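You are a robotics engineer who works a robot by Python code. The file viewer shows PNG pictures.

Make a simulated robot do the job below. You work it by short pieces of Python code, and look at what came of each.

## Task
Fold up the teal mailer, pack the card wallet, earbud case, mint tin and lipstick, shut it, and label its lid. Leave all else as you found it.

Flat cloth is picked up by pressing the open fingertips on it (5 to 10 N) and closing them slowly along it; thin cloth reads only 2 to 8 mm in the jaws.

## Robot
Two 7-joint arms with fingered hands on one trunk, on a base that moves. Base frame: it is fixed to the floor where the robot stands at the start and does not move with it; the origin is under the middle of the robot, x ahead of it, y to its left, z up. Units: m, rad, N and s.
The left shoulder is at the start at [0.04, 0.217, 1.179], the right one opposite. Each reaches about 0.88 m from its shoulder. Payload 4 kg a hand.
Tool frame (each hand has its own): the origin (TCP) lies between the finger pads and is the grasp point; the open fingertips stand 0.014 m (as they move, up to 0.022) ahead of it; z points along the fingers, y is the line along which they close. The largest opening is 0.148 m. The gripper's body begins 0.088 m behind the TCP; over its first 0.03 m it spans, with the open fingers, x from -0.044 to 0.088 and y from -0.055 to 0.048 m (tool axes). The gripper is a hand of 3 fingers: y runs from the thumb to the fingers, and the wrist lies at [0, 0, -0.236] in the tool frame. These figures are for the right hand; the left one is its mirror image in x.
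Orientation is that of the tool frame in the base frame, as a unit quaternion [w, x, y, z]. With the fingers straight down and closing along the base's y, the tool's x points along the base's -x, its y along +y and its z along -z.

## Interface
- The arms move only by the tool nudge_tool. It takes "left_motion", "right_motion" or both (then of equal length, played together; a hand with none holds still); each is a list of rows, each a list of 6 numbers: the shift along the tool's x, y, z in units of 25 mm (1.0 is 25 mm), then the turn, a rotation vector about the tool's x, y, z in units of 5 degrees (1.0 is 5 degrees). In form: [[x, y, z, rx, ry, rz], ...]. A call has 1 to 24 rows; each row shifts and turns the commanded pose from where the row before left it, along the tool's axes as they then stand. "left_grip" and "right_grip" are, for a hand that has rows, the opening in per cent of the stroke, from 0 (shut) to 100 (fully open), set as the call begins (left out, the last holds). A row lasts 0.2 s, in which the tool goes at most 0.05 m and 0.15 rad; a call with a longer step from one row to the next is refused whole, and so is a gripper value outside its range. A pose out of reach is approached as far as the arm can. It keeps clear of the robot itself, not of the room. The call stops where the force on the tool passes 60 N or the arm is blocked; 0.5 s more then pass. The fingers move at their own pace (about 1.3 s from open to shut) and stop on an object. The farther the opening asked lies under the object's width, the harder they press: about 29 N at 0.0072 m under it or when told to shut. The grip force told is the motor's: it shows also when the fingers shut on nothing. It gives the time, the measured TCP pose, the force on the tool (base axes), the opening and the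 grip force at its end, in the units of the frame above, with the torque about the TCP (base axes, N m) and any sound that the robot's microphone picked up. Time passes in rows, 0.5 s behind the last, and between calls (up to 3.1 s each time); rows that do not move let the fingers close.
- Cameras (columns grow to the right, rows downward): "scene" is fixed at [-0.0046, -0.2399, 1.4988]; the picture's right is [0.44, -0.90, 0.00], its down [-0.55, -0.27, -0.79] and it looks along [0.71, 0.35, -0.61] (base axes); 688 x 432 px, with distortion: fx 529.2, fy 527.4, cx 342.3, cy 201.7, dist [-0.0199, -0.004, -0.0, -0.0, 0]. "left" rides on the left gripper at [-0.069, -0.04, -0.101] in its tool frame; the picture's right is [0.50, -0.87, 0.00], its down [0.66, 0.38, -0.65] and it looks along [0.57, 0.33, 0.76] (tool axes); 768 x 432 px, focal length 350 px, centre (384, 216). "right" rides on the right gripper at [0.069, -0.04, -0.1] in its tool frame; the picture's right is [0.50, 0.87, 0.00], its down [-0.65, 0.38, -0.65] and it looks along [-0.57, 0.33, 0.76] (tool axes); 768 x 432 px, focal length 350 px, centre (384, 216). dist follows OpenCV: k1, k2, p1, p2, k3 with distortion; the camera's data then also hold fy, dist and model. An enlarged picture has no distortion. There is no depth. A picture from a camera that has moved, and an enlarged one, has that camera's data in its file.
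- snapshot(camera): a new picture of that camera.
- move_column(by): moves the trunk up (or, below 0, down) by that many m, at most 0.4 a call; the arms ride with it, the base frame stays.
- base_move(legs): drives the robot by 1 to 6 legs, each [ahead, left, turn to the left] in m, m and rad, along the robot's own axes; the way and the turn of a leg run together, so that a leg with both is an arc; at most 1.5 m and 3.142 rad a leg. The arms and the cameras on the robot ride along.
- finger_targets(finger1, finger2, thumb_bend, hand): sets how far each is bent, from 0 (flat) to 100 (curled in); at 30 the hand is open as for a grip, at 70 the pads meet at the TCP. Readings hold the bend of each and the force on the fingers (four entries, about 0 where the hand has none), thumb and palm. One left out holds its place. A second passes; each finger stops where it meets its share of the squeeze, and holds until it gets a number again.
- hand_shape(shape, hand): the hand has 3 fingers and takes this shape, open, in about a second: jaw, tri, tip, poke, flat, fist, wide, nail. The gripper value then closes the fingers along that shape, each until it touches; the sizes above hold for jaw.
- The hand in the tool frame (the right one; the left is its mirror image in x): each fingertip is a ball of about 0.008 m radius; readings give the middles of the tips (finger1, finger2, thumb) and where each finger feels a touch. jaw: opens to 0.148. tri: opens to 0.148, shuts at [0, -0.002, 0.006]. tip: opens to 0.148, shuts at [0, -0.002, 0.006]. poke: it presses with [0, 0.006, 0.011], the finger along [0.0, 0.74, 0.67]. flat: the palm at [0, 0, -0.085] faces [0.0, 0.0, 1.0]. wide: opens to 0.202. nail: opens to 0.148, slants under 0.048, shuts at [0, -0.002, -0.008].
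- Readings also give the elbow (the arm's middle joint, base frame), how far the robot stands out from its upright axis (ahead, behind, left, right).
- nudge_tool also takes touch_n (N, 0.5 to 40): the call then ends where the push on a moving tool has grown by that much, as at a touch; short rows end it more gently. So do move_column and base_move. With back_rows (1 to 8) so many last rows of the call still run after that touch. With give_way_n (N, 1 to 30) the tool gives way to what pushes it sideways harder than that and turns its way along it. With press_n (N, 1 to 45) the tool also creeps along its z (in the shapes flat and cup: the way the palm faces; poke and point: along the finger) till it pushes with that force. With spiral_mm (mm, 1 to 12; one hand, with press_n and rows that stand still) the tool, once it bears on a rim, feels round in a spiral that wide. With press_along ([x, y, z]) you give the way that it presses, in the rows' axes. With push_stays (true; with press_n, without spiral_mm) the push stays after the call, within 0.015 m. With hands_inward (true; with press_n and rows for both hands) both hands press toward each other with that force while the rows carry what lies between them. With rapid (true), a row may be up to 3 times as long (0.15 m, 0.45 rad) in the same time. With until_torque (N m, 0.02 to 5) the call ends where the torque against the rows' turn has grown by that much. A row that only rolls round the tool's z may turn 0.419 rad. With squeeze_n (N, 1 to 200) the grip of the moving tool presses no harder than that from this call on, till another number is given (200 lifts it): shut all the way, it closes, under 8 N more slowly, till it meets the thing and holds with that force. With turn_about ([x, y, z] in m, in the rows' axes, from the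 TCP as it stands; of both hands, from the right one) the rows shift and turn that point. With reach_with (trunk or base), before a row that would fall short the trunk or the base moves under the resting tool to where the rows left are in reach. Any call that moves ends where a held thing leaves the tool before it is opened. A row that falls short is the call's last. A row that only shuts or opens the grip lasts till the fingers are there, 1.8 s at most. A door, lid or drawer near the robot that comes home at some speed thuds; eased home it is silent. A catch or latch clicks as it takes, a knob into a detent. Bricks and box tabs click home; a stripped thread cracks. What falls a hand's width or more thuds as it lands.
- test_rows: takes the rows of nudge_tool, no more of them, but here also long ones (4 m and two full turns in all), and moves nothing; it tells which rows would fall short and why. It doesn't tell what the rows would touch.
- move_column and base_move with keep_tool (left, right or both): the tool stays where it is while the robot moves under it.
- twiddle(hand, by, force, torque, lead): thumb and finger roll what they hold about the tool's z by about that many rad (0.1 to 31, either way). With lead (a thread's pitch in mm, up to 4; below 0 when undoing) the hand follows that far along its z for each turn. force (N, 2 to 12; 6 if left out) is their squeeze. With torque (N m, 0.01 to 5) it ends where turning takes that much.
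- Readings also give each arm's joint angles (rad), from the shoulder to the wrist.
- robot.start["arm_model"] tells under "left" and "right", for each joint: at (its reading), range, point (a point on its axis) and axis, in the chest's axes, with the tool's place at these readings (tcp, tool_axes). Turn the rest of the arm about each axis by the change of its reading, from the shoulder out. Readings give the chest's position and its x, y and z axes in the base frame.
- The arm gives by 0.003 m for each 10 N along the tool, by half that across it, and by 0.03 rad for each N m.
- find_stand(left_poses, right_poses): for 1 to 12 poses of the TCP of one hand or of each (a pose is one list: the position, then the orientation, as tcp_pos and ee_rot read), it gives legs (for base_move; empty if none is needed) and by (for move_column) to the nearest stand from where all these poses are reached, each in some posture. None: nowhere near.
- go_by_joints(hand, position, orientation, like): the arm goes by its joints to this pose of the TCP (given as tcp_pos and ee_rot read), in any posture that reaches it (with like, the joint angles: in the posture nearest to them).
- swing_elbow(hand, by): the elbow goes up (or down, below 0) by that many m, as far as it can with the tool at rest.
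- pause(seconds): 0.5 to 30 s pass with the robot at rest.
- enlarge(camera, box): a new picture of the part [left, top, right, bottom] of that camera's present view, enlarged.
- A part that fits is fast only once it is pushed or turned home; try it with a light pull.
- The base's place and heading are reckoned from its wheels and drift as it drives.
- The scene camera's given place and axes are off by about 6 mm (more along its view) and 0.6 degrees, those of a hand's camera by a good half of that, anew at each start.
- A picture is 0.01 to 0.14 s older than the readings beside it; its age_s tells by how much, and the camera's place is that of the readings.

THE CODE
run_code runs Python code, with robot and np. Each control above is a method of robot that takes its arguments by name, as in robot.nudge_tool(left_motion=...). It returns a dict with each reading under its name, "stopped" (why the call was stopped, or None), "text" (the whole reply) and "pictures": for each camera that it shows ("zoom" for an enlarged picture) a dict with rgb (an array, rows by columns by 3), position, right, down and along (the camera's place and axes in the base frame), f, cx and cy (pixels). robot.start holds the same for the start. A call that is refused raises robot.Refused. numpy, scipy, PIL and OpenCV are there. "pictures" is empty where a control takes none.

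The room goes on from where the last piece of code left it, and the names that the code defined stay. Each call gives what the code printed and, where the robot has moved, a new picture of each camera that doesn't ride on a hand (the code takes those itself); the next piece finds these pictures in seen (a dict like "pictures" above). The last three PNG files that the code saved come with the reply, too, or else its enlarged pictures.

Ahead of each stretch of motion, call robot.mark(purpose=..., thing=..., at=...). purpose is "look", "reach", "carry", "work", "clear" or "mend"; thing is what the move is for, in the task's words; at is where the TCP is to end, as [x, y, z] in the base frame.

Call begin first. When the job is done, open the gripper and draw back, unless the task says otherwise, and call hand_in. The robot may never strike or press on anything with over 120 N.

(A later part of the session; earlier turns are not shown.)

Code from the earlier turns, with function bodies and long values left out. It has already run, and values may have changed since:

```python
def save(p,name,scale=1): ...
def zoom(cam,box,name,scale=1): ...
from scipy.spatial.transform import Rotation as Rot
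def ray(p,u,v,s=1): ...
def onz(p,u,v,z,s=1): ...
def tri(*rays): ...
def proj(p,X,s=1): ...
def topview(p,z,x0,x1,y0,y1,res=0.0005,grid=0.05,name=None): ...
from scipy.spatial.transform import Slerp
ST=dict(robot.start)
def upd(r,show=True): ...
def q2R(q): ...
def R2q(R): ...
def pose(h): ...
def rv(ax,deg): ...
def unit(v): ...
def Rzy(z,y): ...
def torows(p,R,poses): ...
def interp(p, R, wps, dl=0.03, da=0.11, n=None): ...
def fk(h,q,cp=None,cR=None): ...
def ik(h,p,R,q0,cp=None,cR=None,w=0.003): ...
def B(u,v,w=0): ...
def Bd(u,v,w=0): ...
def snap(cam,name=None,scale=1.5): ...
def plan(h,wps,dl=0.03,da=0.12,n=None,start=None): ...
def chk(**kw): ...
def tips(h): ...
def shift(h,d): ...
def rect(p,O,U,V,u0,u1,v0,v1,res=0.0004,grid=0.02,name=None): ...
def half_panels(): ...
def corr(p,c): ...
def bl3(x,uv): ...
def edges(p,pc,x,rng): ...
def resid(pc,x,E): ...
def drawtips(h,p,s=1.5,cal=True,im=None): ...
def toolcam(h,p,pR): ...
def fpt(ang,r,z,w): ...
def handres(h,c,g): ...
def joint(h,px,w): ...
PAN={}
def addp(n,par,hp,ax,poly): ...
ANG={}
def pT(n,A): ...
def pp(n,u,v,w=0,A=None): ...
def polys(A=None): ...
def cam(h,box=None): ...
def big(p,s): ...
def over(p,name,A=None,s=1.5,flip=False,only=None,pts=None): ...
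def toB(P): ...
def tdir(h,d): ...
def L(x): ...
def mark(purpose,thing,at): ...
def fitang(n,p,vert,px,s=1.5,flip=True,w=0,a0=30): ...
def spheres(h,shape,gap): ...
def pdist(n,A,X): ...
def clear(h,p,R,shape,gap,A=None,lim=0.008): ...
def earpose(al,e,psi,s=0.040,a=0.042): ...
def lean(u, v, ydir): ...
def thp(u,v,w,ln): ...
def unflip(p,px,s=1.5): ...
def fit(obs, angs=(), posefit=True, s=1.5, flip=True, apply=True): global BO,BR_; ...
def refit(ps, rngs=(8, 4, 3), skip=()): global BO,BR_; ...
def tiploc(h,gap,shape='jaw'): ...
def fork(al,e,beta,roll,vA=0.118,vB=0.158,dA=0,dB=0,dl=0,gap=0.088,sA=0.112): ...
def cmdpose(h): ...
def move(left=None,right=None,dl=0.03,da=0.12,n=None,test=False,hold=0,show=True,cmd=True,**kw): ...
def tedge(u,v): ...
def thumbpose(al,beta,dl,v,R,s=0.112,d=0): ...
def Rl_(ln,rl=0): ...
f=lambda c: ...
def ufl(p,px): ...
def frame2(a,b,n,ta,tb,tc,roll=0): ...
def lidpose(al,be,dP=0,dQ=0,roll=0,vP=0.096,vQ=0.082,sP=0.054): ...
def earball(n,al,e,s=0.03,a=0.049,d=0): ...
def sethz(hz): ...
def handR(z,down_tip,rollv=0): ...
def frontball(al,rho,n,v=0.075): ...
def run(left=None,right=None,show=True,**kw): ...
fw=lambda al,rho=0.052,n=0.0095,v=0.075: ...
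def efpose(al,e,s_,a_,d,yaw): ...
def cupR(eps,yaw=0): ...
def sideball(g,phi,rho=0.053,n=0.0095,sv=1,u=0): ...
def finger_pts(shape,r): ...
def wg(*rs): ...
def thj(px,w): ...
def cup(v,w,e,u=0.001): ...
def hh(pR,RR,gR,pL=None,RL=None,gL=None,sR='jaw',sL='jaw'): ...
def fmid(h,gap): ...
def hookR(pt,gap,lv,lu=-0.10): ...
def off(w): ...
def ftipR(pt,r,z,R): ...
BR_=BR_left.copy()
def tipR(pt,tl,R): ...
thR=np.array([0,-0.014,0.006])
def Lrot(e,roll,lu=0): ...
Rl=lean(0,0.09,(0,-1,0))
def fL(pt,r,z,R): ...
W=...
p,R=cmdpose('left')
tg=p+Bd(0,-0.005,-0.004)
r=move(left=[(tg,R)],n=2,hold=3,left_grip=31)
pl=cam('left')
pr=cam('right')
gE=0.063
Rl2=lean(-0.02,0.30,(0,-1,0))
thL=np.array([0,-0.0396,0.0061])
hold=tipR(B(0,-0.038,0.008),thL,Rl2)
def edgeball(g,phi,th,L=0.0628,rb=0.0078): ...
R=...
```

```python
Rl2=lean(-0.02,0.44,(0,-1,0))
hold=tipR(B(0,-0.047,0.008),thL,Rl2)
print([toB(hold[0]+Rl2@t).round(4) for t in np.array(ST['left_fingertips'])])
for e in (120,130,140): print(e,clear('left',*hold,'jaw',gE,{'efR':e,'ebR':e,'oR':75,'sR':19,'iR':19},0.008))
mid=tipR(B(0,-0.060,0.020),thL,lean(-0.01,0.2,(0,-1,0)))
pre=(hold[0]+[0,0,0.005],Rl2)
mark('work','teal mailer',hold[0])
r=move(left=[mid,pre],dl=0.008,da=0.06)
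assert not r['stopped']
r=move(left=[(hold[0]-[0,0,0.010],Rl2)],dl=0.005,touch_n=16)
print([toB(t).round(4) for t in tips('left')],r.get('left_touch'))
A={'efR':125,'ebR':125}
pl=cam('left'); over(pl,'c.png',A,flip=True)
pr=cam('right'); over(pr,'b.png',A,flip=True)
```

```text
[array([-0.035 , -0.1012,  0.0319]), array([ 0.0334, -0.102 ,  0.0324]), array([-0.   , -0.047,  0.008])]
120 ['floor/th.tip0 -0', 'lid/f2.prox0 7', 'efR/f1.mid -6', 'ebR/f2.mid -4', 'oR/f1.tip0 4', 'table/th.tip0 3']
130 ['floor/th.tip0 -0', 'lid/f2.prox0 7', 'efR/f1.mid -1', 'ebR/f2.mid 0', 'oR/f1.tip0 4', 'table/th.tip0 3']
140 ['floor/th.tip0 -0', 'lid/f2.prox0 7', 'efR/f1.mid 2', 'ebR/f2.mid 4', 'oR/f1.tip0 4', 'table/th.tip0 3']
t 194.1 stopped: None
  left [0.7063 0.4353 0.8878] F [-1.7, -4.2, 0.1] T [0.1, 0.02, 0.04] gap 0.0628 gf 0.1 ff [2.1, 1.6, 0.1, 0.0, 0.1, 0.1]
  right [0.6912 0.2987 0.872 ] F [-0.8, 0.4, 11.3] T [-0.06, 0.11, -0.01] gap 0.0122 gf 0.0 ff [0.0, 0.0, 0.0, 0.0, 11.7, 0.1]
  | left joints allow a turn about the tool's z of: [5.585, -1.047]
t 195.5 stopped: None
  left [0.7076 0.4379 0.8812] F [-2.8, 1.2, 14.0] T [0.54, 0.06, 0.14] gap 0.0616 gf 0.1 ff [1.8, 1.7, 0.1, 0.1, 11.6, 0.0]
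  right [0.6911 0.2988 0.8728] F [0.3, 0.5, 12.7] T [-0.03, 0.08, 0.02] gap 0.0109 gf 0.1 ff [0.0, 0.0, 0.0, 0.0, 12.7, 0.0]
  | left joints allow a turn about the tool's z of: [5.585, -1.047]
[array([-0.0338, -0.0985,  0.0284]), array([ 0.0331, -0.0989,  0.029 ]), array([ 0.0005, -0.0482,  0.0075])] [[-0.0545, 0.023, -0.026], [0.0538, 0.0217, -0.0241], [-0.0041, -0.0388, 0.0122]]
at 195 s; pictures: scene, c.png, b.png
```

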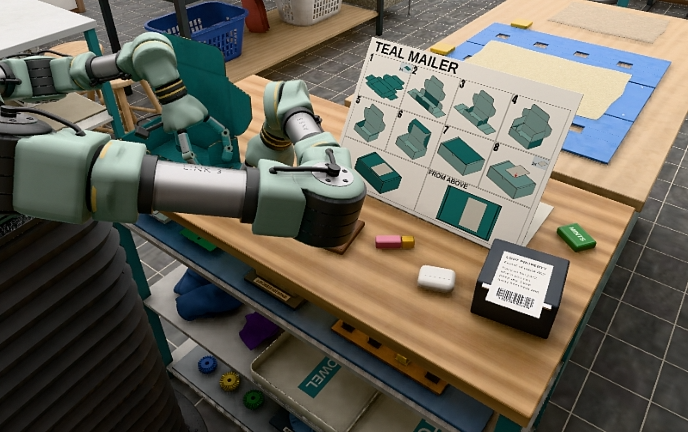

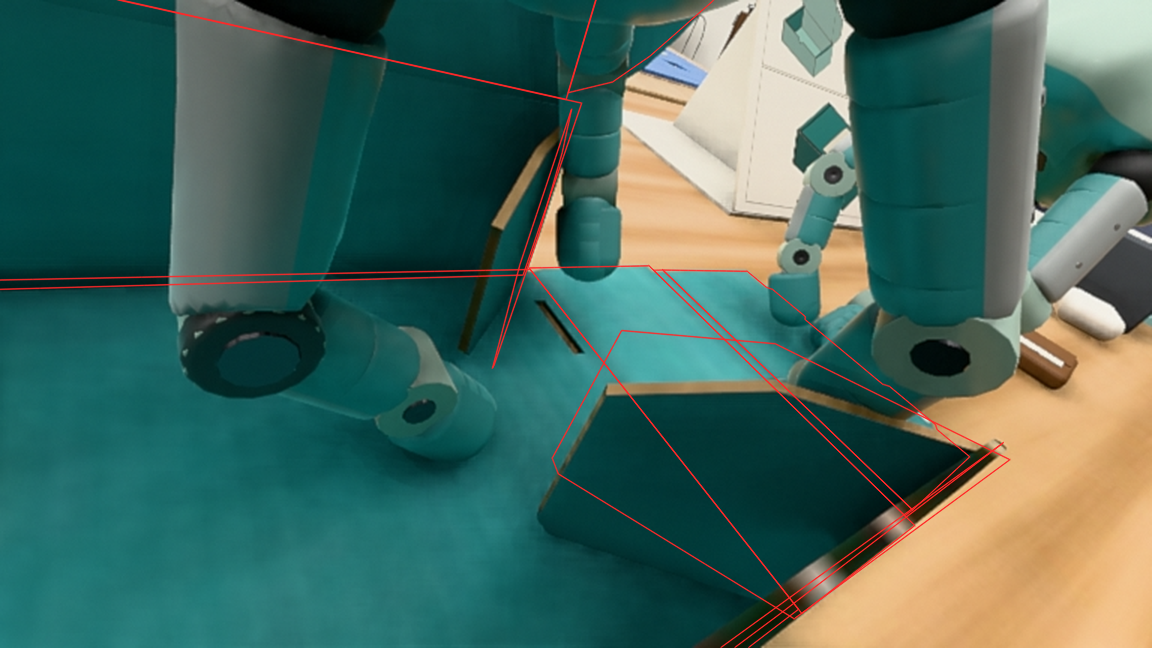

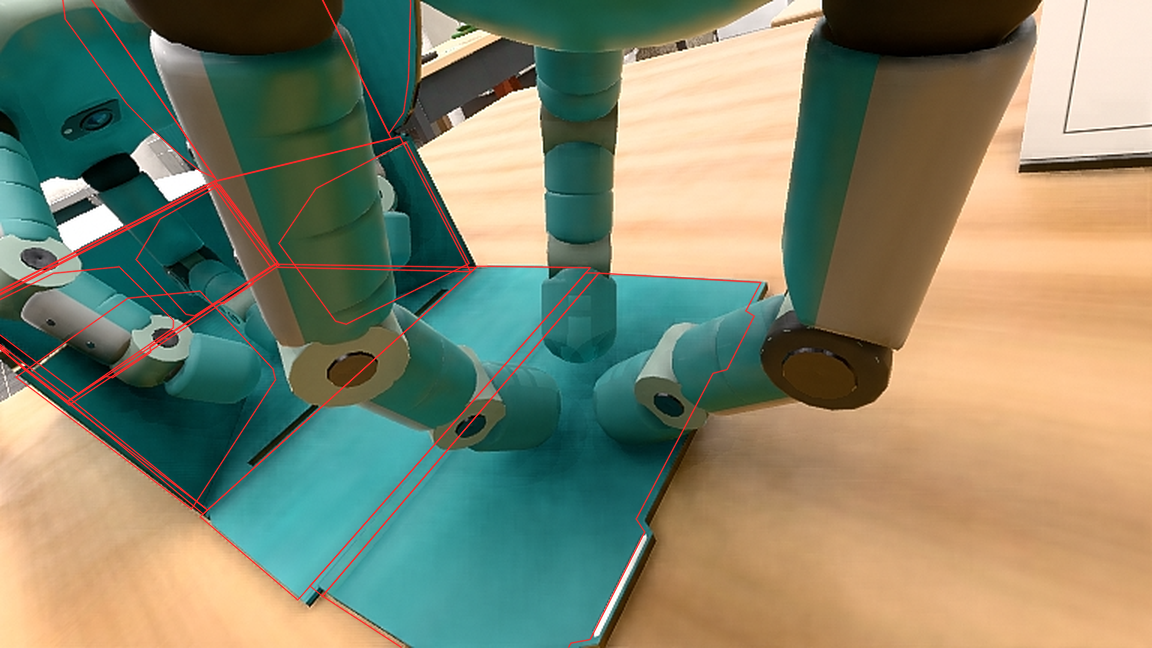

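```python
def Rr(ln,lu=0): return lean(lu,-np.tan(np.radians(ln)),(0,1,0))
p,R=cmdpose('right')
thR=np.array([0,-0.014,0.006])
W=[tipR(B(0,-0.234,0.018),thR,Rr(28)),tipR(B(0,-0.257,0.013),thR,Rr(40))]
mark('reach','teal mailer',tipR(B(0,-0.25,0.005),thR,Rr(40))[0])
r=move(right=W,dl=0.012,da=0.08)
assert not r['stopped']
r=move(right=[tipR(B(0,-0.257,0.0),thR,Rr(40))],dl=0.003,touch_n=2)
print([toB(t).round(4) for t in tips('right')],r.get('right_touch'),toB(cmdpose('right')[0])-toB(pose('right')[0]))
pr=cam('right'); over(pr,'b.png',A,flip=True)
```

```text
t 197.9 stopped: None
  left [0.7068 0.4357 0.8833] F [-3.5, 0.0, 18.8] T [0.66, 0.03, 0.11] gap 0.0619 gf 0.1 ff [1.0, 1.0, 0.1, 0.1, 18.6, 0.1]
  right [0.6859 0.2689 0.8796] F [-0.2, -0.1, -0.2] T [-0.01, 0.0, -0.02] gap 0.0112 gf 0.1 ff [0.1, 0.1, 0.0, 0.0, 0.1, 0.0]
  | right joints allow a turn about the tool's z of: [1.222, -4.712]
t 199.7 stopped: stopped in row 5 (right hand): the force on the tool changed by as much as was asked; the commanded pose now lies on the row's line, as far along as the tool got
  left [0.7075 0.4347 0.8847] F [-0.7, -1.6, 8.3] T [0.29, 0.07, 0.02] gap 0.0649 gf 0.1 ff [0.9, 1.0, 0.1, 0.0, 6.7, 0.1]
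  right [0.6869 0.2675 0.8691] F [0.1, 1.1, 2.6] T [0.05, -0.05, 0.01] gap 0.011 gf 0.1 ff [0.0, 0.0, 0.0, 0.0, 1.9, 0.1]
  | right joints allow a turn about the tool's z of: [1.222, -4.712]
  | stopped in row 5 (right hand): the force on the tool changed by as much as was asked; the commanded pose now lies on the row's line, as far along as the tool got
[array([-0.01  , -0.2407,  0.0142]), array([ 0.0137, -0.2412,  0.0141]), array([ 0.0014, -0.2567,  0.0028])] [None, None, [-0.0011, -0.0156, 0.0132]] [-0.0014 -0.0003  0.0008]
at 200 s; pictures: scene, b.png
```

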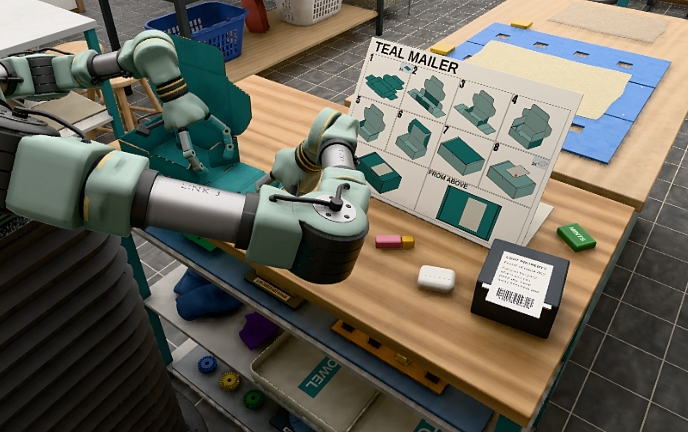

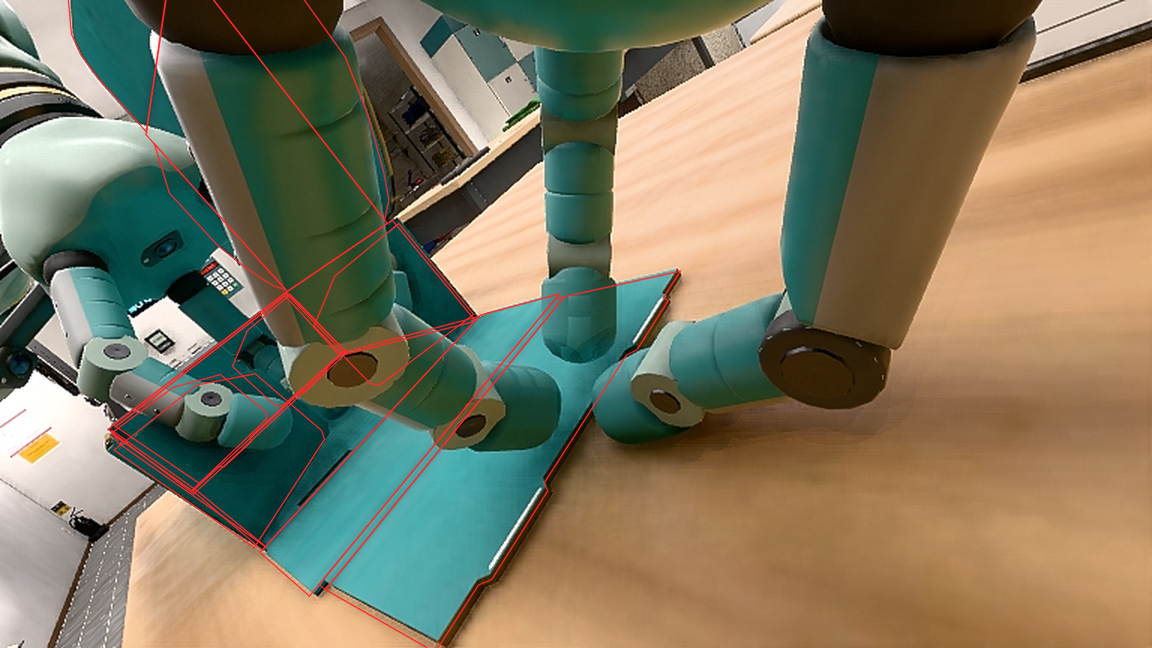

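```python
p,R=cmdpose('right')
mark('work','teal mailer',p+Bd(0,0.012,0))
r=move(right=[(p+Bd(0,0.006,0.0004),R),(p+Bd(0,0.017,0.0004),R)],dl=0.003,touch_n=4)
print([toB(t).round(4) for t in tips('right')],r.get('right_touch'),toB(cmdpose('right')[0])-toB(pose('right')[0]))
pr=cam('right'); over(pr,'b.png',A,flip=True)
```

```text
t 201.6 stopped: None
  left [0.707  0.4355 0.8836] F [0.2, -1.5, 3.0] T [0.07, -0.01, 0.0] gap 0.0607 gf 0.0 ff [0.0, 0.2, 0.0, 0.1, 2.4, 0.0]
  right [0.6889 0.2833 0.8718] F [-0.1, -2.9, 3.8] T [-0.04, -0.04, 0.0] gap 0.012 gf 0.2 ff [0.0, 0.0, 0.1, 0.0, 3.1, 0.1]
  | right joints allow a turn about the tool's z of: [1.222, -4.712]
[array([-0.01  , -0.2248,  0.0168]), array([ 0.0137, -0.2253,  0.0168]), array([ 0.0011, -0.2412,  0.0042])] [None, None, [0.0003, -0.016, 0.0141]] [-0.0015  0.001  -0.0011]
at 202 s; pictures: scene, b.png
```

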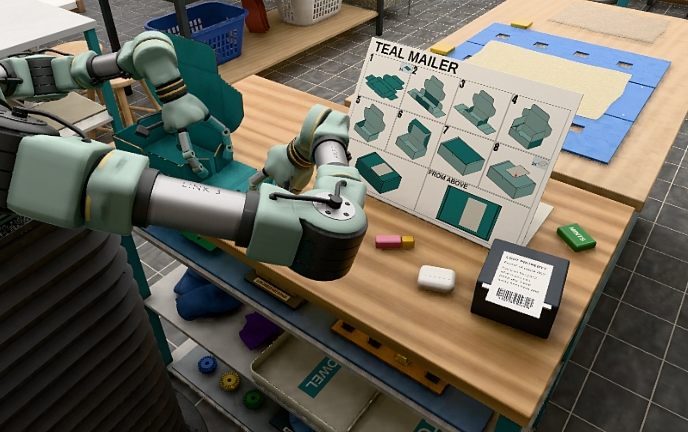

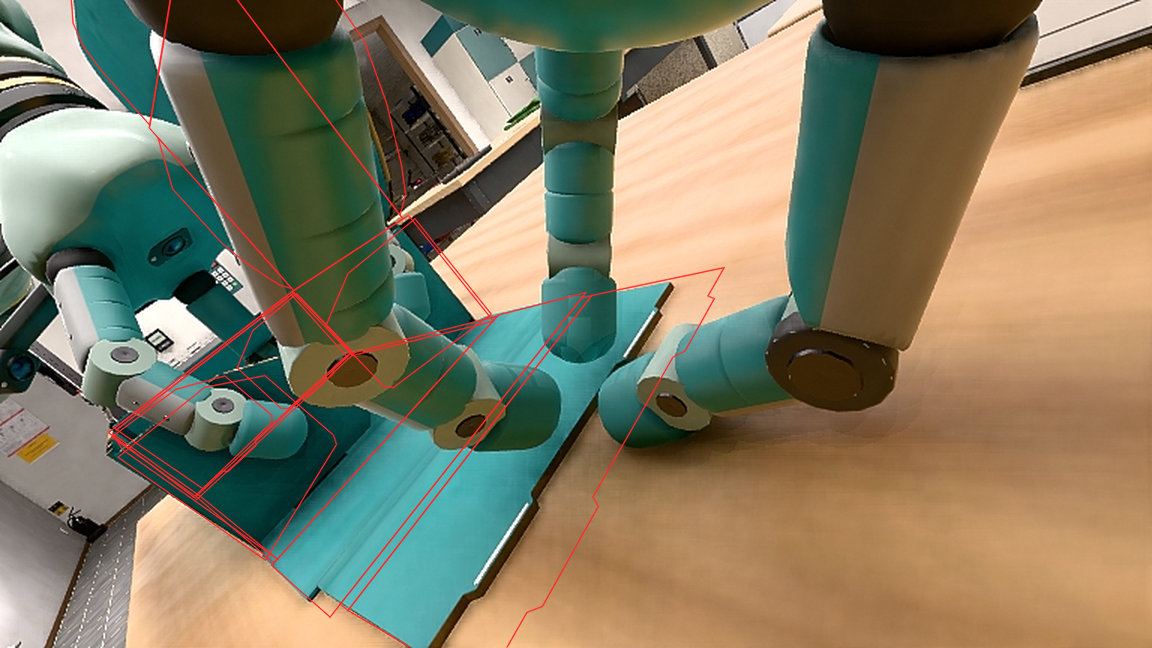

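```python
ps=cam('scene',[90,20,330,230]); pl=cam('left'); 
over(ps,'a.png',A); over(pl,'c.png',A,flip=True)
z1=cam('right',[280,0,620,260]); over(z1,'b.png',A,flip=True)
print([toB(t).round(4) for t in tips('left')],toB(cmdpose('left')[0])-toB(pose('left')[0]),ST['chest position'],ST['chest axes'])
```

```text
[array([-0.0352, -0.1015,  0.0312]), array([ 0.0331, -0.1012,  0.0318]), array([-0.0001, -0.0479,  0.0081])] [ 0.0006 -0.0003 -0.0015] [0.2489, 0.541, 1.1797] [[0.9953, -0.0965, -0.0038], [0.0965, 0.9953, 0.0016], [0.0036, -0.0019, 1.0]]
at 202 s; pictures: scene, a.png, c.png, b.png
```

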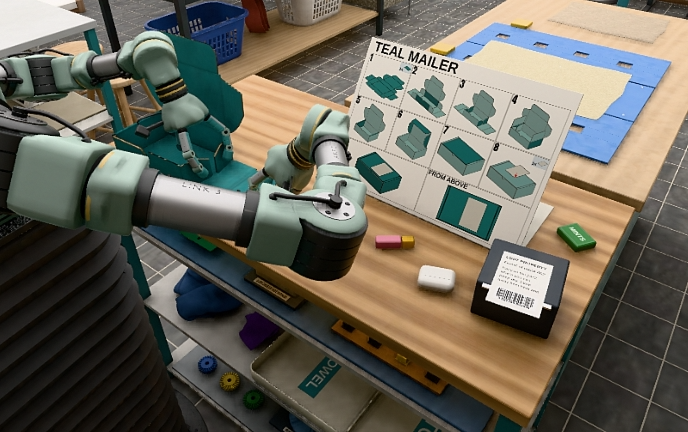

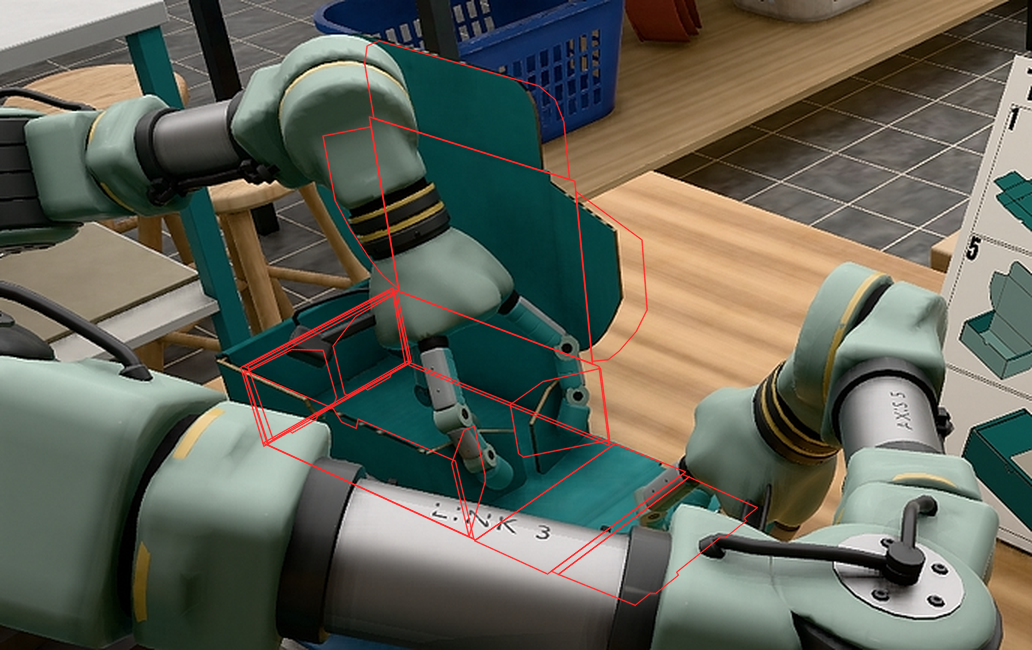

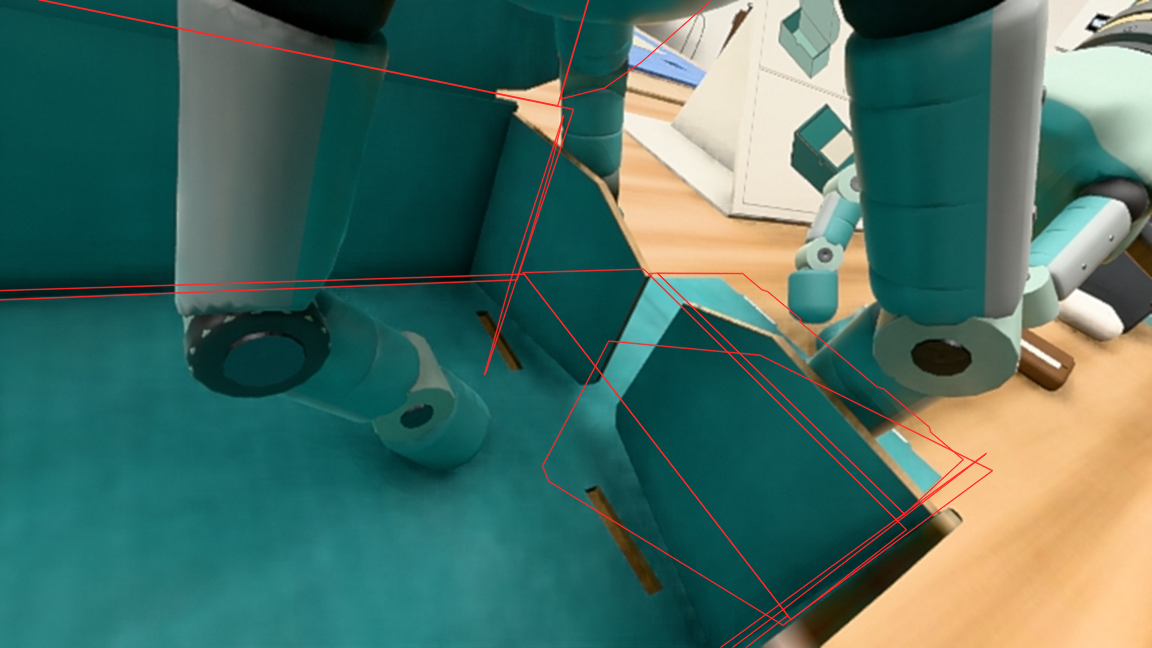

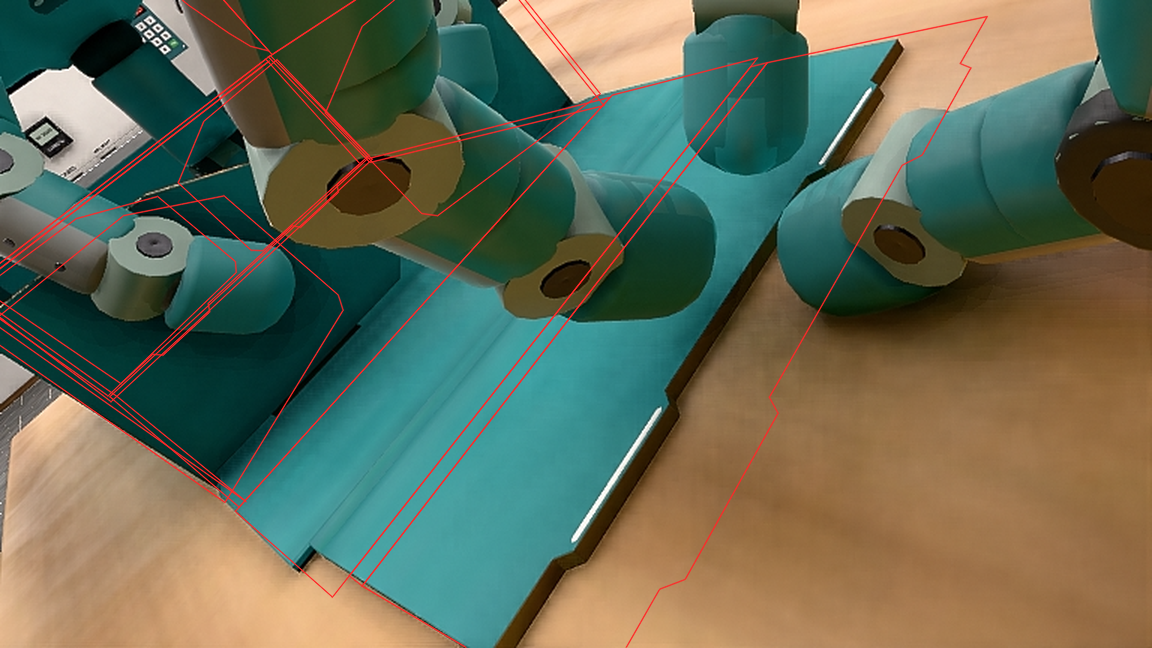

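```python
obs=[(z1,'iR',(-22,-236.5,0),(666,392)),(z1,'iR',(-48,-236.5,0),(556,558)),(z1,'iR',(62,-236.5,0),(897,39)),(z1,'iR',(48,-236.5,0),(871,80)),(z1,'oR',(-68.5,-169,0),(298,567)),
(pl,'back',(132,-101,0),(517,103)),(pl,'lid',(132,-95,0),(497,97)),(pl,'ebR',(114,-165,0),(643,275)),(pl,'efR',(-114,-165,0),(683,305)),(ps,'oL',(-68.5,169,-3),ufl(ps,(217,357)))]
ANG.update({'efR':90,'ebR':90})
fit(obs,('efR','ebR'))
print([toB(t).round(4) for t in tips('left')],[toB(t).round(4) for t in tips('right')])
th0=tips('left')[2]
for ln in (32,36,40):
    R=lean(0.02,np.tan(np.radians(ln)),(0,-1,0)); q=tipR(th0+Bd(0,0.0014*(ln-24)/10,0),thL,R)
    print(ln,[toB(q[0]+R@t).round(4) for t in np.array(ST['left_fingertips'])])
    for e in (95,105,115): print('  ',e,clear('left',*q,'jaw',gE,{'efR':e,'ebR':e,'oR':72,'sR':19,'iR':19},0.008))
```

```text
shift [ 2.6 20.7] yaw -0.31 {'efR': np.float64(76.5), 'ebR': np.float64(80.4)} res [-2.  3. -3.  2. -0. -2.  3. -5.  9. -2. -1.  5. -3.  3.  0.  1. -1.  7.  1. -0.] BO [0.7205 0.5365 0.8545] hd -7.75
[array([-0.0344, -0.1225,  0.0312]), array([ 0.0339, -0.1218,  0.0318]), array([ 0.0004, -0.0687,  0.0081])] [array([-0.0086, -0.2457,  0.0168]), array([ 0.0151, -0.2461,  0.0168]), array([ 0.0026, -0.2621,  0.0042])]
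32 [array([-0.0337, -0.1178,  0.0406]), array([ 0.0346, -0.1176,  0.0386]), array([ 0.0004, -0.0682,  0.0086])]
   95 ['floor/th.tip0 -0', 'lid/f2.prox0 4', 'efR/f1.mid0 -2', 'ebR/f2.mid0 -3', 'dR/f2.prox0 4', 'oR/f2.tip0 -8', 'sR/f1.tip 7', 'iR/f1.prox0 6', 'table/th.tip0 3']
   105 ['floor/th.tip0 -0', 'lid/f2.prox0 4', 'efR/f1.mid0 2', 'ebR/f2.mid 1', 'dR/f2.prox0 4', 'oR/f2.tip0 -8', 'sR/f1.tip 7', 'iR/f1.prox0 6', 'table/th.tip0 3']
   115 ['floor/th.tip0 -0', 'lid/f2.prox0 4', 'efR/th.tip0 5', 'ebR/f2.mid 4', 'dR/f2.prox0 4', 'oR/f2.tip0 -8', 'sR/f1.tip 7', 'iR/f1.prox0 6', 'table/th.tip0 3']
36 [array([-0.0336, -0.1149,  0.044 ]), array([ 0.0346, -0.1147,  0.0421]), array([ 0.0004, -0.0676,  0.0087])]
   95 ['floor/th.tip0 -0', 'lid/f2.prox0 4', 'efR/f1.tip -4', 'ebR/f2.tip -5', 'dR/f2.prox0 5', 'oR/f2.tip0 -4', 'table/th.tip0 3']
   105 ['floor/th.tip0 -0', 'lid/f2.prox0 4', 'efR/f1.mid0 -0', 'ebR/f2.mid0 -2', 'dR/f2.prox0 5', 'oR/f2.tip0 -4', 'table/th.tip0 3']
   115 ['floor/th.tip0 -0', 'lid/f2.prox0 4', 'efR/f1.mid0 4', 'ebR/f2.mid0 2', 'dR/f2.prox0 5', 'oR/f2.tip0 -4', 'table/th.tip0 3']
40 [array([-0.0336, -0.1117,  0.0473]), array([ 0.0347, -0.1116,  0.0453]), array([ 0.0004, -0.067 ,  0.0087])]
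   95 ['floor/th.tip0 -0', 'lid/f2.prox0 4', 'efR/f1.tip -6', 'ebR/f2.tip -7', 'oR/f2.tip0 0', 'table/th.tip0 3']
   105 ['floor/th.tip0 -0', 'lid/f2.prox0 4', 'efR/f1.tip -2', 'ebR/f2.tip -4', 'oR/f2.tip0 0', 'table/th.tip0 3']
   115 ['floor/th.tip0 -0', 'lid/f2.prox0 4', 'efR/f1.mid0 2', 'ebR/f2.mid0 0', 'oR/f2.tip0 0', 'table/th.tip0 3']
at 202 s; pictures: none, as the robot has not moved
```

```python
p,R=cmdpose('left')
th0=p+R@thL
R40=lean(-0.01,np.tan(np.radians(40)),(0,-1,0))
Rs=Slerp([0,1],Rot.from_matrix([R,R40]))
PL=[(p,R)]*2+[tipR(th0+Bd(0,0.002*s,0),thL,Rs(s).as_matrix()) for s in np.linspace(0,1,6)[1:]]
PL+=[PL[-1]]*2
mark('mend','teal mailer',PL[-1][0])
r=run(left=PL,press_n=18,press_along=[float(x) for x in R40.T@np.array([0,0,-1.])],push_stays=True)
print([toB(t).round(4) for t in tips('left')],r.get('left_touch'))
A={'efR':110,'ebR':110}
pl=cam('left'); over(pl,'c.png',A,flip=True)
z1=cam('right',[280,0,620,260]); over(z1,'b.png',A,flip=True)
```

```text
t 204.0 stopped: None
  left [0.7092 0.4488 0.8864] F [-2.7, 1.2, 22.7] T [0.54, 0.1, 0.07] gap 0.0611 gf 0.0 ff [0.7, 0.8, 0.0, 0.1, 22.7, 0.0]
  right [0.6876 0.2842 0.8712] F [0.4, -0.7, 2.6] T [-0.02, 0.0, 0.0] gap 0.0118 gf 0.0 ff [0.0, 0.1, 0.0, 0.0, 2.6, 0.0]
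  | left joints allow a turn about the tool's z of: [5.411, -1.222]
[array([-0.033 , -0.1061,  0.0401]), array([ 0.0338, -0.1066,  0.0403]), array([ 0.001 , -0.0639,  0.0055])] [[-0.0511, 0.02, -0.0197], [0.0504, 0.0199, -0.0169], [-0.0032, -0.0354, 0.0132]]
at 204 s; pictures: scene, c.png, b.png
```

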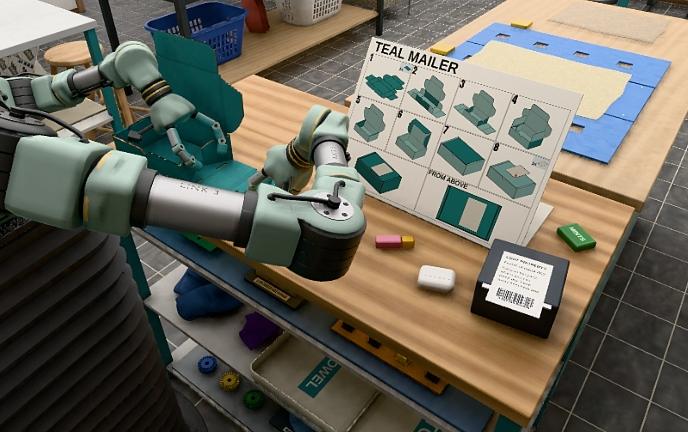

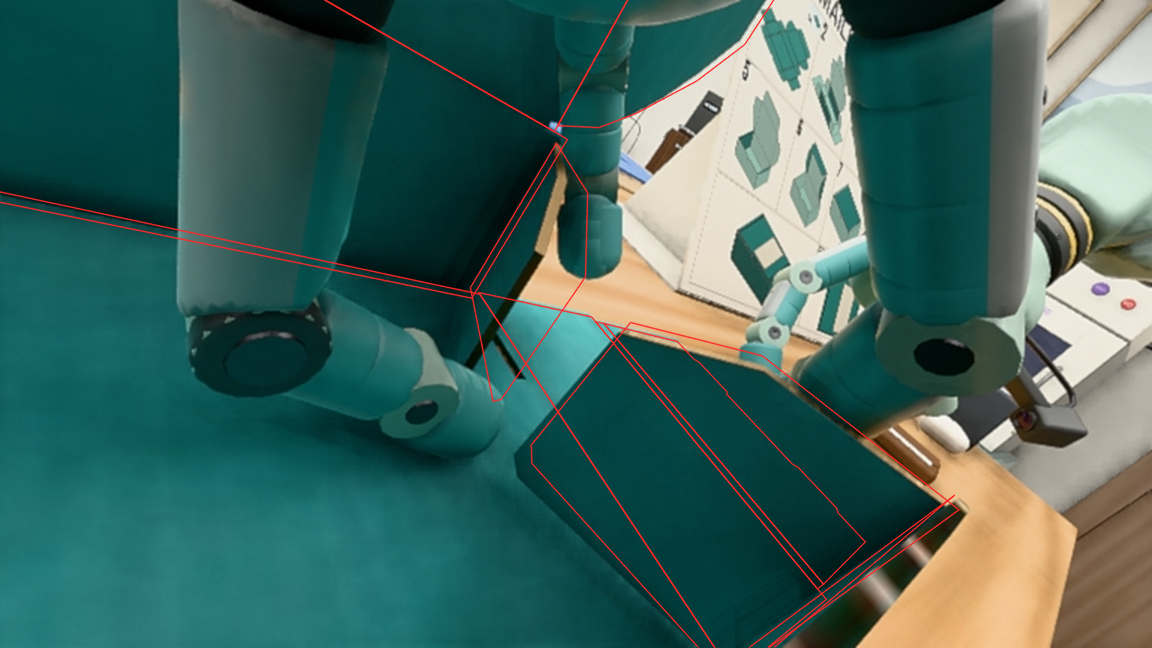

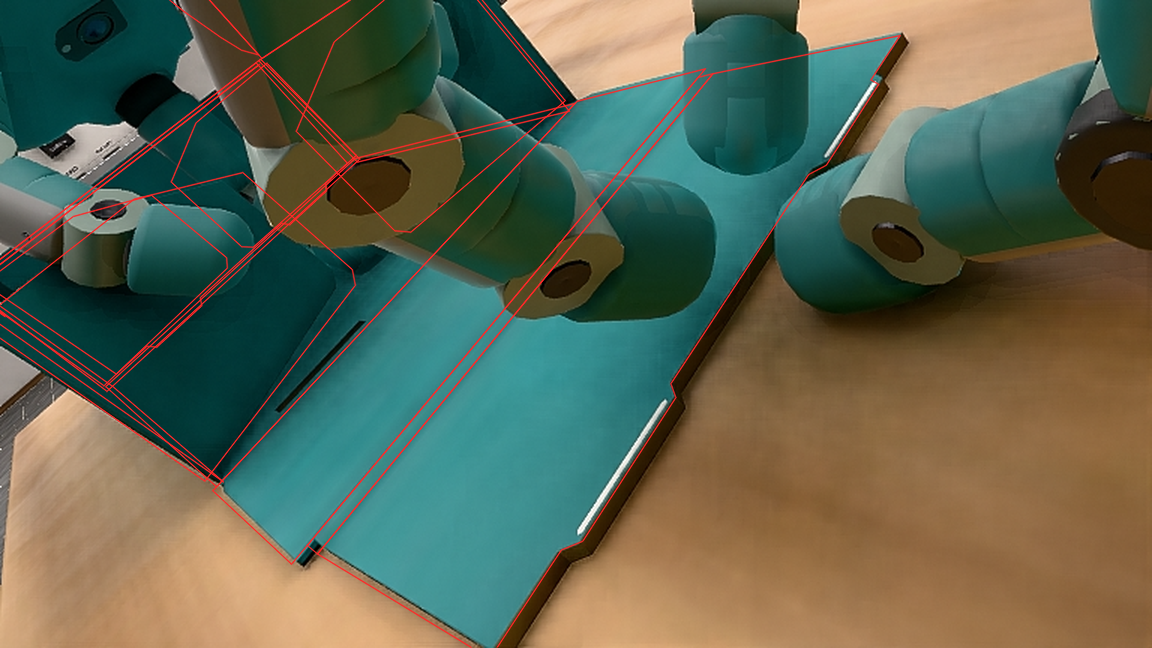

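```python
ANG.update(A)
p,R=cmdpose('right'); print(toB(p)-toB(pose('right')[0]))
mark('work','teal mailer',p+Bd(0,0.016,0.001))
r=move(right=[(p+Bd(0,0.004,0.0012),R),(p+Bd(0,0.020,0.0012),R)],dl=0.003,touch_n=4)
print([toB(t).round(4) for t in tips('right')],r.get('right_touch'),toB(cmdpose('right')[0])-toB(pose('right')[0]))
z1=cam('right',[280,0,620,260]); over(z1,'b.png',A,flip=True)
```

```text
[-0.0001  0.0003 -0.0005]
t 206.2 stopped: stopped in row 7 (right hand): the force on the tool changed by as much as was asked; the commanded pose now lies on the row's line, as far along as the tool got
  left [0.7082 0.4467 0.8887] F [-2.0, -4.6, 19.9] T [0.32, 0.05, 0.05] gap 0.0632 gf 0.0 ff [0.8, 0.9, 0.0, 0.0, 18.8, 0.0]
  right [0.6906 0.2984 0.8731] F [0.6, -2.3, 2.3] T [-0.06, 0.02, 0.04] gap 0.0112 gf 0.0 ff [0.0, 0.1, 0.0, 0.0, 2.4, 0.0]
  | right joints allow a turn about the tool's z of: [1.222, -4.712]
  | stopped in row 7 (right hand): the force on the tool changed by as much as was asked; the commanded pose now lies on the row's line, as far along as the tool got
[array([-0.0089, -0.2305,  0.0181]), array([ 0.0148, -0.2309,  0.0181]), array([ 0.0034, -0.2479,  0.0048])] [None, None, [0.0, -0.0145, 0.0135]] [-0.0013  0.002  -0.0012]
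at 206 s; pictures: scene, b.png
```

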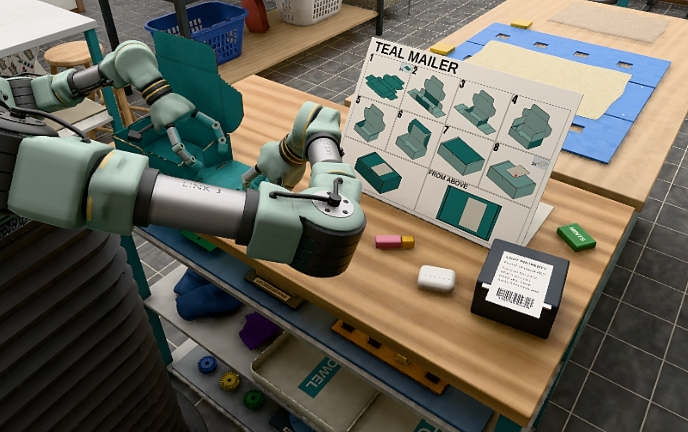

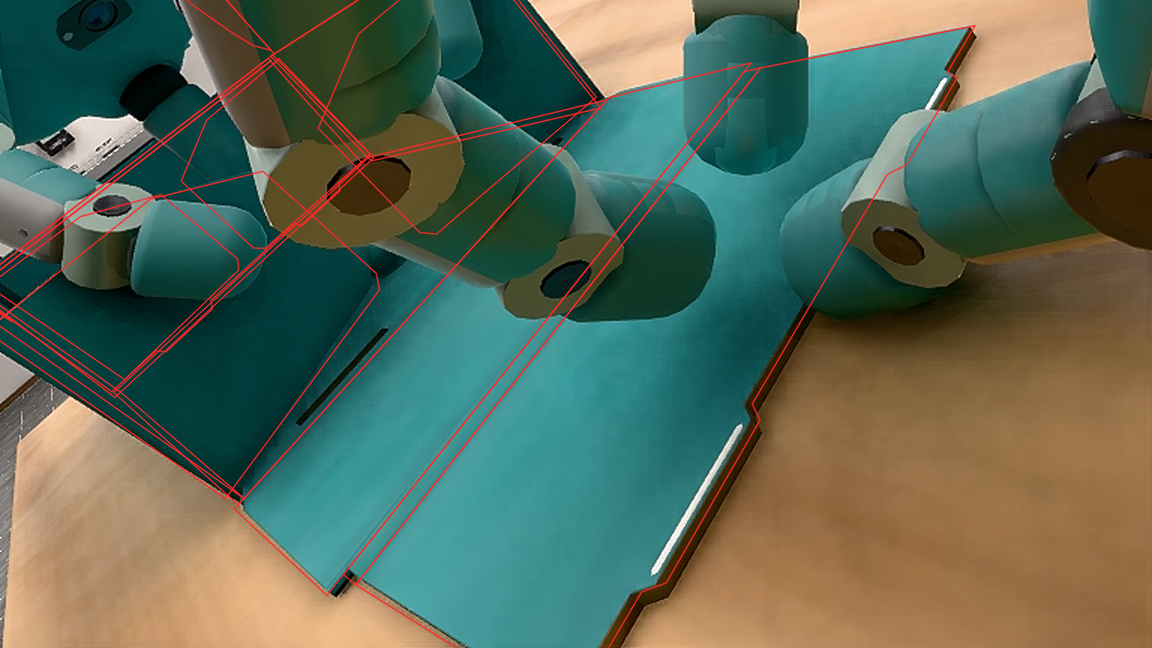

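```python
p,R=cmdpose('right')
d0=(p+R@thR)-edgeball(0,0,0); print(BR_.T@d0)
def liftpose(g,phi,ln,k=1,dr=0):
    pt=edgeball(g,phi,g+phi+ln-40)+d0*k+dr*unit(pp('oR',0,-0.1068,-0.0015)-edgeball(g,phi,g+phi+ln-40))
    return tipR(pt,thR,Rr(ln))
W=[liftpose(0,0.5,40,1,0.0015),liftpose(0,6,41,1,0.002),liftpose(0,14,42,1,0.002),liftpose(0,24,44,1,0.002),liftpose(2,36,47,0.8,0.001),liftpose(8,44,50,0.5,0),liftpose(16,46,52,0.3,0)]
mark('work','teal mailer',W[-1][0])
PR=interp(p,R,W,dl=0.008); print(len(PR))
r=run(right=[W[0]]+PR)
print([toB(t).round(4) for t in tips('right')],r.get('right_touch'))
A={'oR':16,'sR':23,'iR':23}
z1=cam('right'); over(z1,'b.png',A,flip=True)
pl=cam('left'); over(pl,'c.png',A,flip=True)
```

```text
[ 0.0012  0.0029 -0.0011]
11
t 209.2 stopped: None
  left [0.7097 0.4475 0.8889] F [-0.8, -0.7, 18.0] T [0.43, 0.04, 0.03] gap 0.0631 gf 0.0 ff [0.8, 1.0, 0.0, 0.0, 16.9, 0.0]
  right [0.6936 0.3323 0.9511] F [0.2, -0.1, 0.3] T [-0.03, 0.0, -0.03] gap 0.0112 gf 0.0 ff [0.0, 0.1, 0.0, 0.0, 0.0, 0.0]
  | right joints allow a turn about the tool's z of: [1.222, -4.712]
[array([-0.0104, -0.1964,  0.098 ]), array([ 0.0133, -0.1972,  0.0981]), array([ 0.0007, -0.2106,  0.0817])] None
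at 209 s; pictures: scene, b.png, c.png
```

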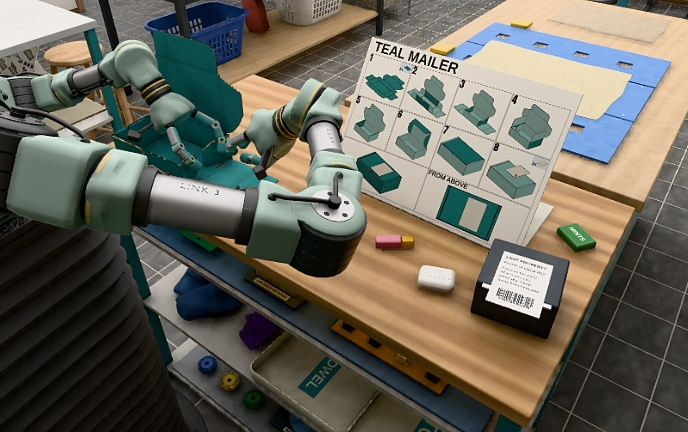

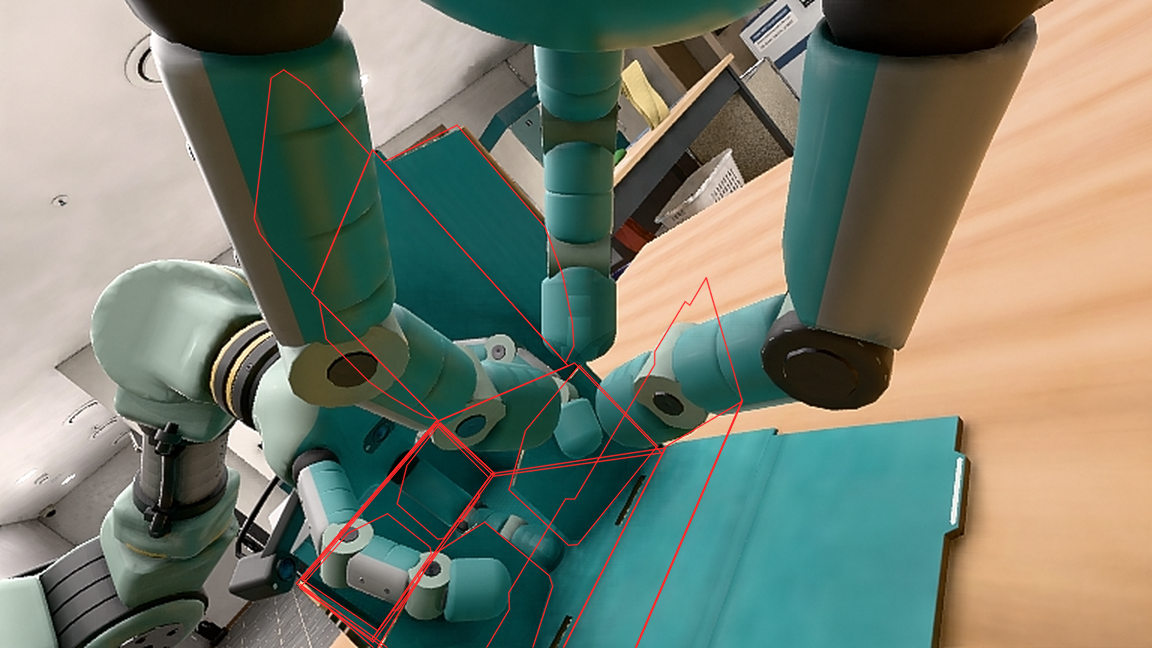

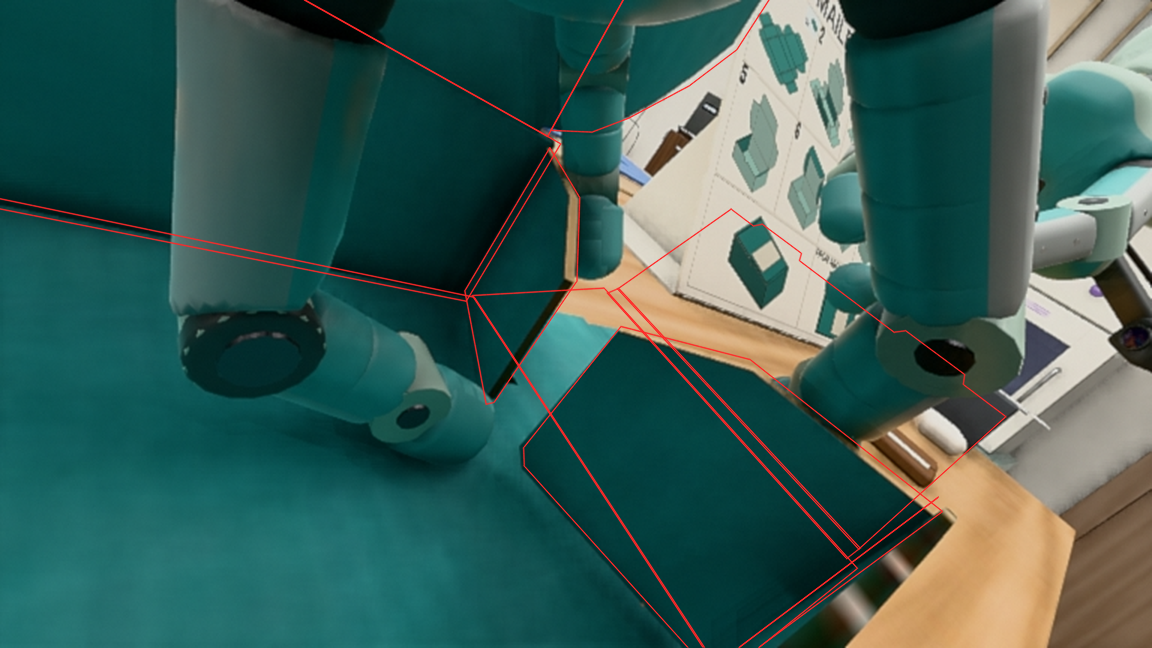

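```python
import linecache
ks=sorted([k for k in linecache.cache if k.startswith('code')],key=lambda s:int(s[4:]))
for sh,r_ in (('nail',0.0246),('jaw',0.014),('jaw',0.008)):
    t,D,M,Bs=finger_pts(sh,r_); print(sh,t,D,M,np.degrees(np.arctan2(D[0]-t[0],t[1]-D[1])))
z1=cam('right',[0,0,420,230]); over(z1,'b.png',{'oR':0,'sR':0,'iR':0},flip=True)
```

```text
nail [ 0.0246 -0.0083] [ 0.0441 -0.0193] [ 0.0597 -0.0487] 60.57254359681028
jaw [0.014 0.006] [ 0.0282 -0.0158] [ 0.0463 -0.0437] 33.00000000000001
jaw [0.008 0.006] [ 0.0222 -0.0158] [ 0.0416 -0.0428] 33.0
at 209 s; pictures: b.png
```

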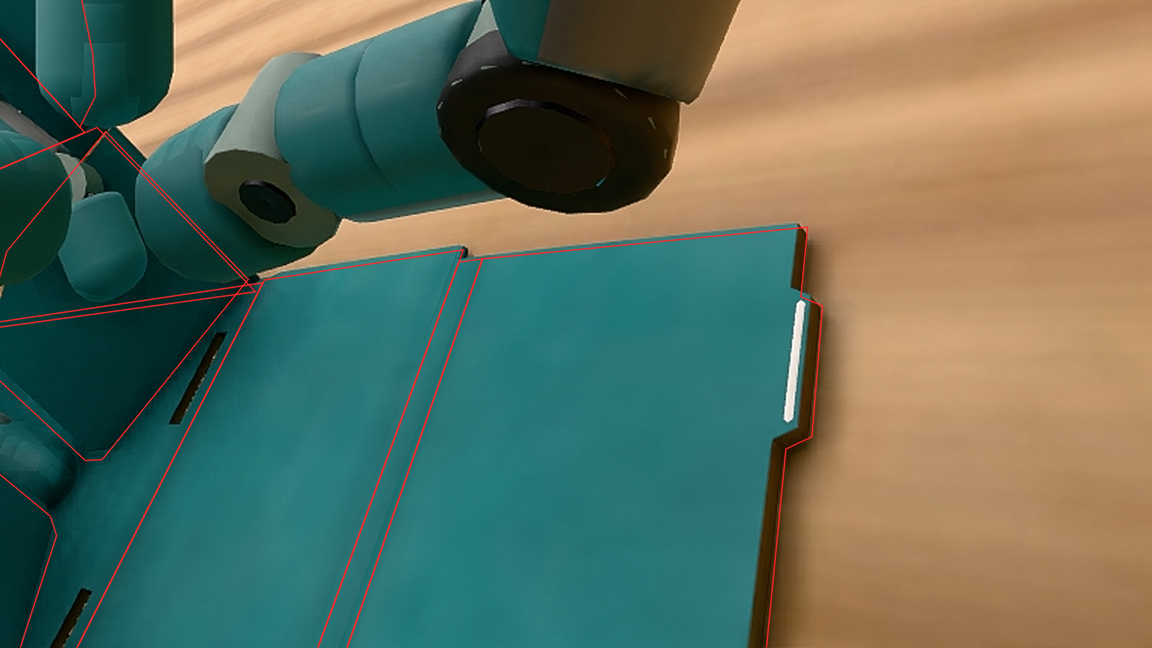

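```python
W=[tipR(B(0,-0.240,0.035),thR,Rr(46)),tipR(B(0,-0.253,0.011),thR,Rr(42))]
mark('mend','teal mailer',tipR(B(0,-0.246,0.004),thR,Rr(42))[0])
r=move(right=W,dl=0.018,da=0.08)
assert not r['stopped']
r=move(right=[tipR(B(0,-0.253,-0.001),thR,Rr(42))],dl=0.003,touch_n=2)
print([toB(t).round(4) for t in tips('right')],r.get('right_touch'),toB(cmdpose('right')[0])-toB(pose('right')[0]))
p,R=cmdpose('right')
r=move(right=[(p+Bd(0,0.016,-0.0004),R)],dl=0.002,touch_n=7)
print([toB(t).round(4) for t in tips('right')],r.get('right_touch'),toB(cmdpose('right')[0])-toB(pose('right')[0]))
A={'oR':0,'sR':0,'iR':0}
z1=cam('right',[280,60,480,200]); over(z1,'b.png',A,flip=True)
```

```text
t 210.7 stopped: None
  left [0.7097 0.4474 0.8889] F [-1.5, -0.4, 17.9] T [0.44, 0.02, 0.03] gap 0.063 gf 0.0 ff [1.2, 1.1, 0.0, 0.0, 17.0, 0.0]
  right [0.6876 0.2922 0.8788] F [-1.0, -0.2, 0.2] T [-0.04, 0.02, 0.03] gap 0.0112 gf 0.0 ff [0.1, 0.0, 0.0, 0.0, 0.1, 0.0]
  | right joints allow a turn about the tool's z of: [1.222, -4.712]
t 212.3 stopped: stopped in row 4 (right hand): the force on the tool changed by as much as was asked; the commanded pose now lies on the row's line, as far along as the tool got
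  left [0.7097 0.4474 0.8887] F [-1.0, -0.7, 17.5] T [0.42, 0.02, -0.01] gap 0.0627 gf 0.0 ff [0.9, 1.2, 0.1, 0.1, 16.2, 0.0]
  right [0.6882 0.292  0.8709] F [-0.2, 0.4, 1.3] T [0.01, 0.03, 0.02] gap 0.0117 gf 0.1 ff [0.1, 0.0, 0.1, 0.1, 1.3, 0.0]
  | right joints allow a turn about the tool's z of: [1.222, -4.712]
  | stopped in row 4 (right hand): the force on the tool changed by as much as was asked; the commanded pose now lies on the row's line, as far along as the tool got
[array([-0.0104, -0.2371,  0.0163]), array([ 0.0133, -0.2376,  0.0163]), array([ 0.0021, -0.2528,  0.0039])] [None, None, [0.0001, -0.0181, 0.0107]] [-0.0011 -0.0001 -0.    ]
t 214.7 stopped: stopped in row 9 (right hand): the force on the tool changed by as much as was asked; the commanded pose now lies on the row's line, as far along as the tool got
  left [0.7097 0.4476 0.8889] F [-1.0, -1.3, 18.2] T [0.5, -0.02, -0.02] gap 0.0617 gf 0.0 ff [1.0, 1.3, 0.0, 0.1, 17.0, 0.1]
  right [0.689  0.3015 0.8723] F [-1.0, -1.7, 2.5] T [-0.08, -0.01, -0.01] gap 0.0124 gf 0.1 ff [0.0, 0.1, 0.0, 0.0, 3.2, 0.0]
  | right joints allow a turn about the tool's z of: [1.222, -4.712]
  | stopped in row 9 (right hand): the force on the tool changed by as much as was asked; the commanded pose now lies on the row's line, as far along as the tool got
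[array([-0.0109, -0.2275,  0.0176]), array([ 0.0128, -0.2281,  0.0177]), array([ 0.0007, -0.2448,  0.0029])] [None, None, [0.0005, -0.0141, 0.0129]] [-0.0006  0.0002 -0.0012]
at 215 s; pictures: scene, b.png
```

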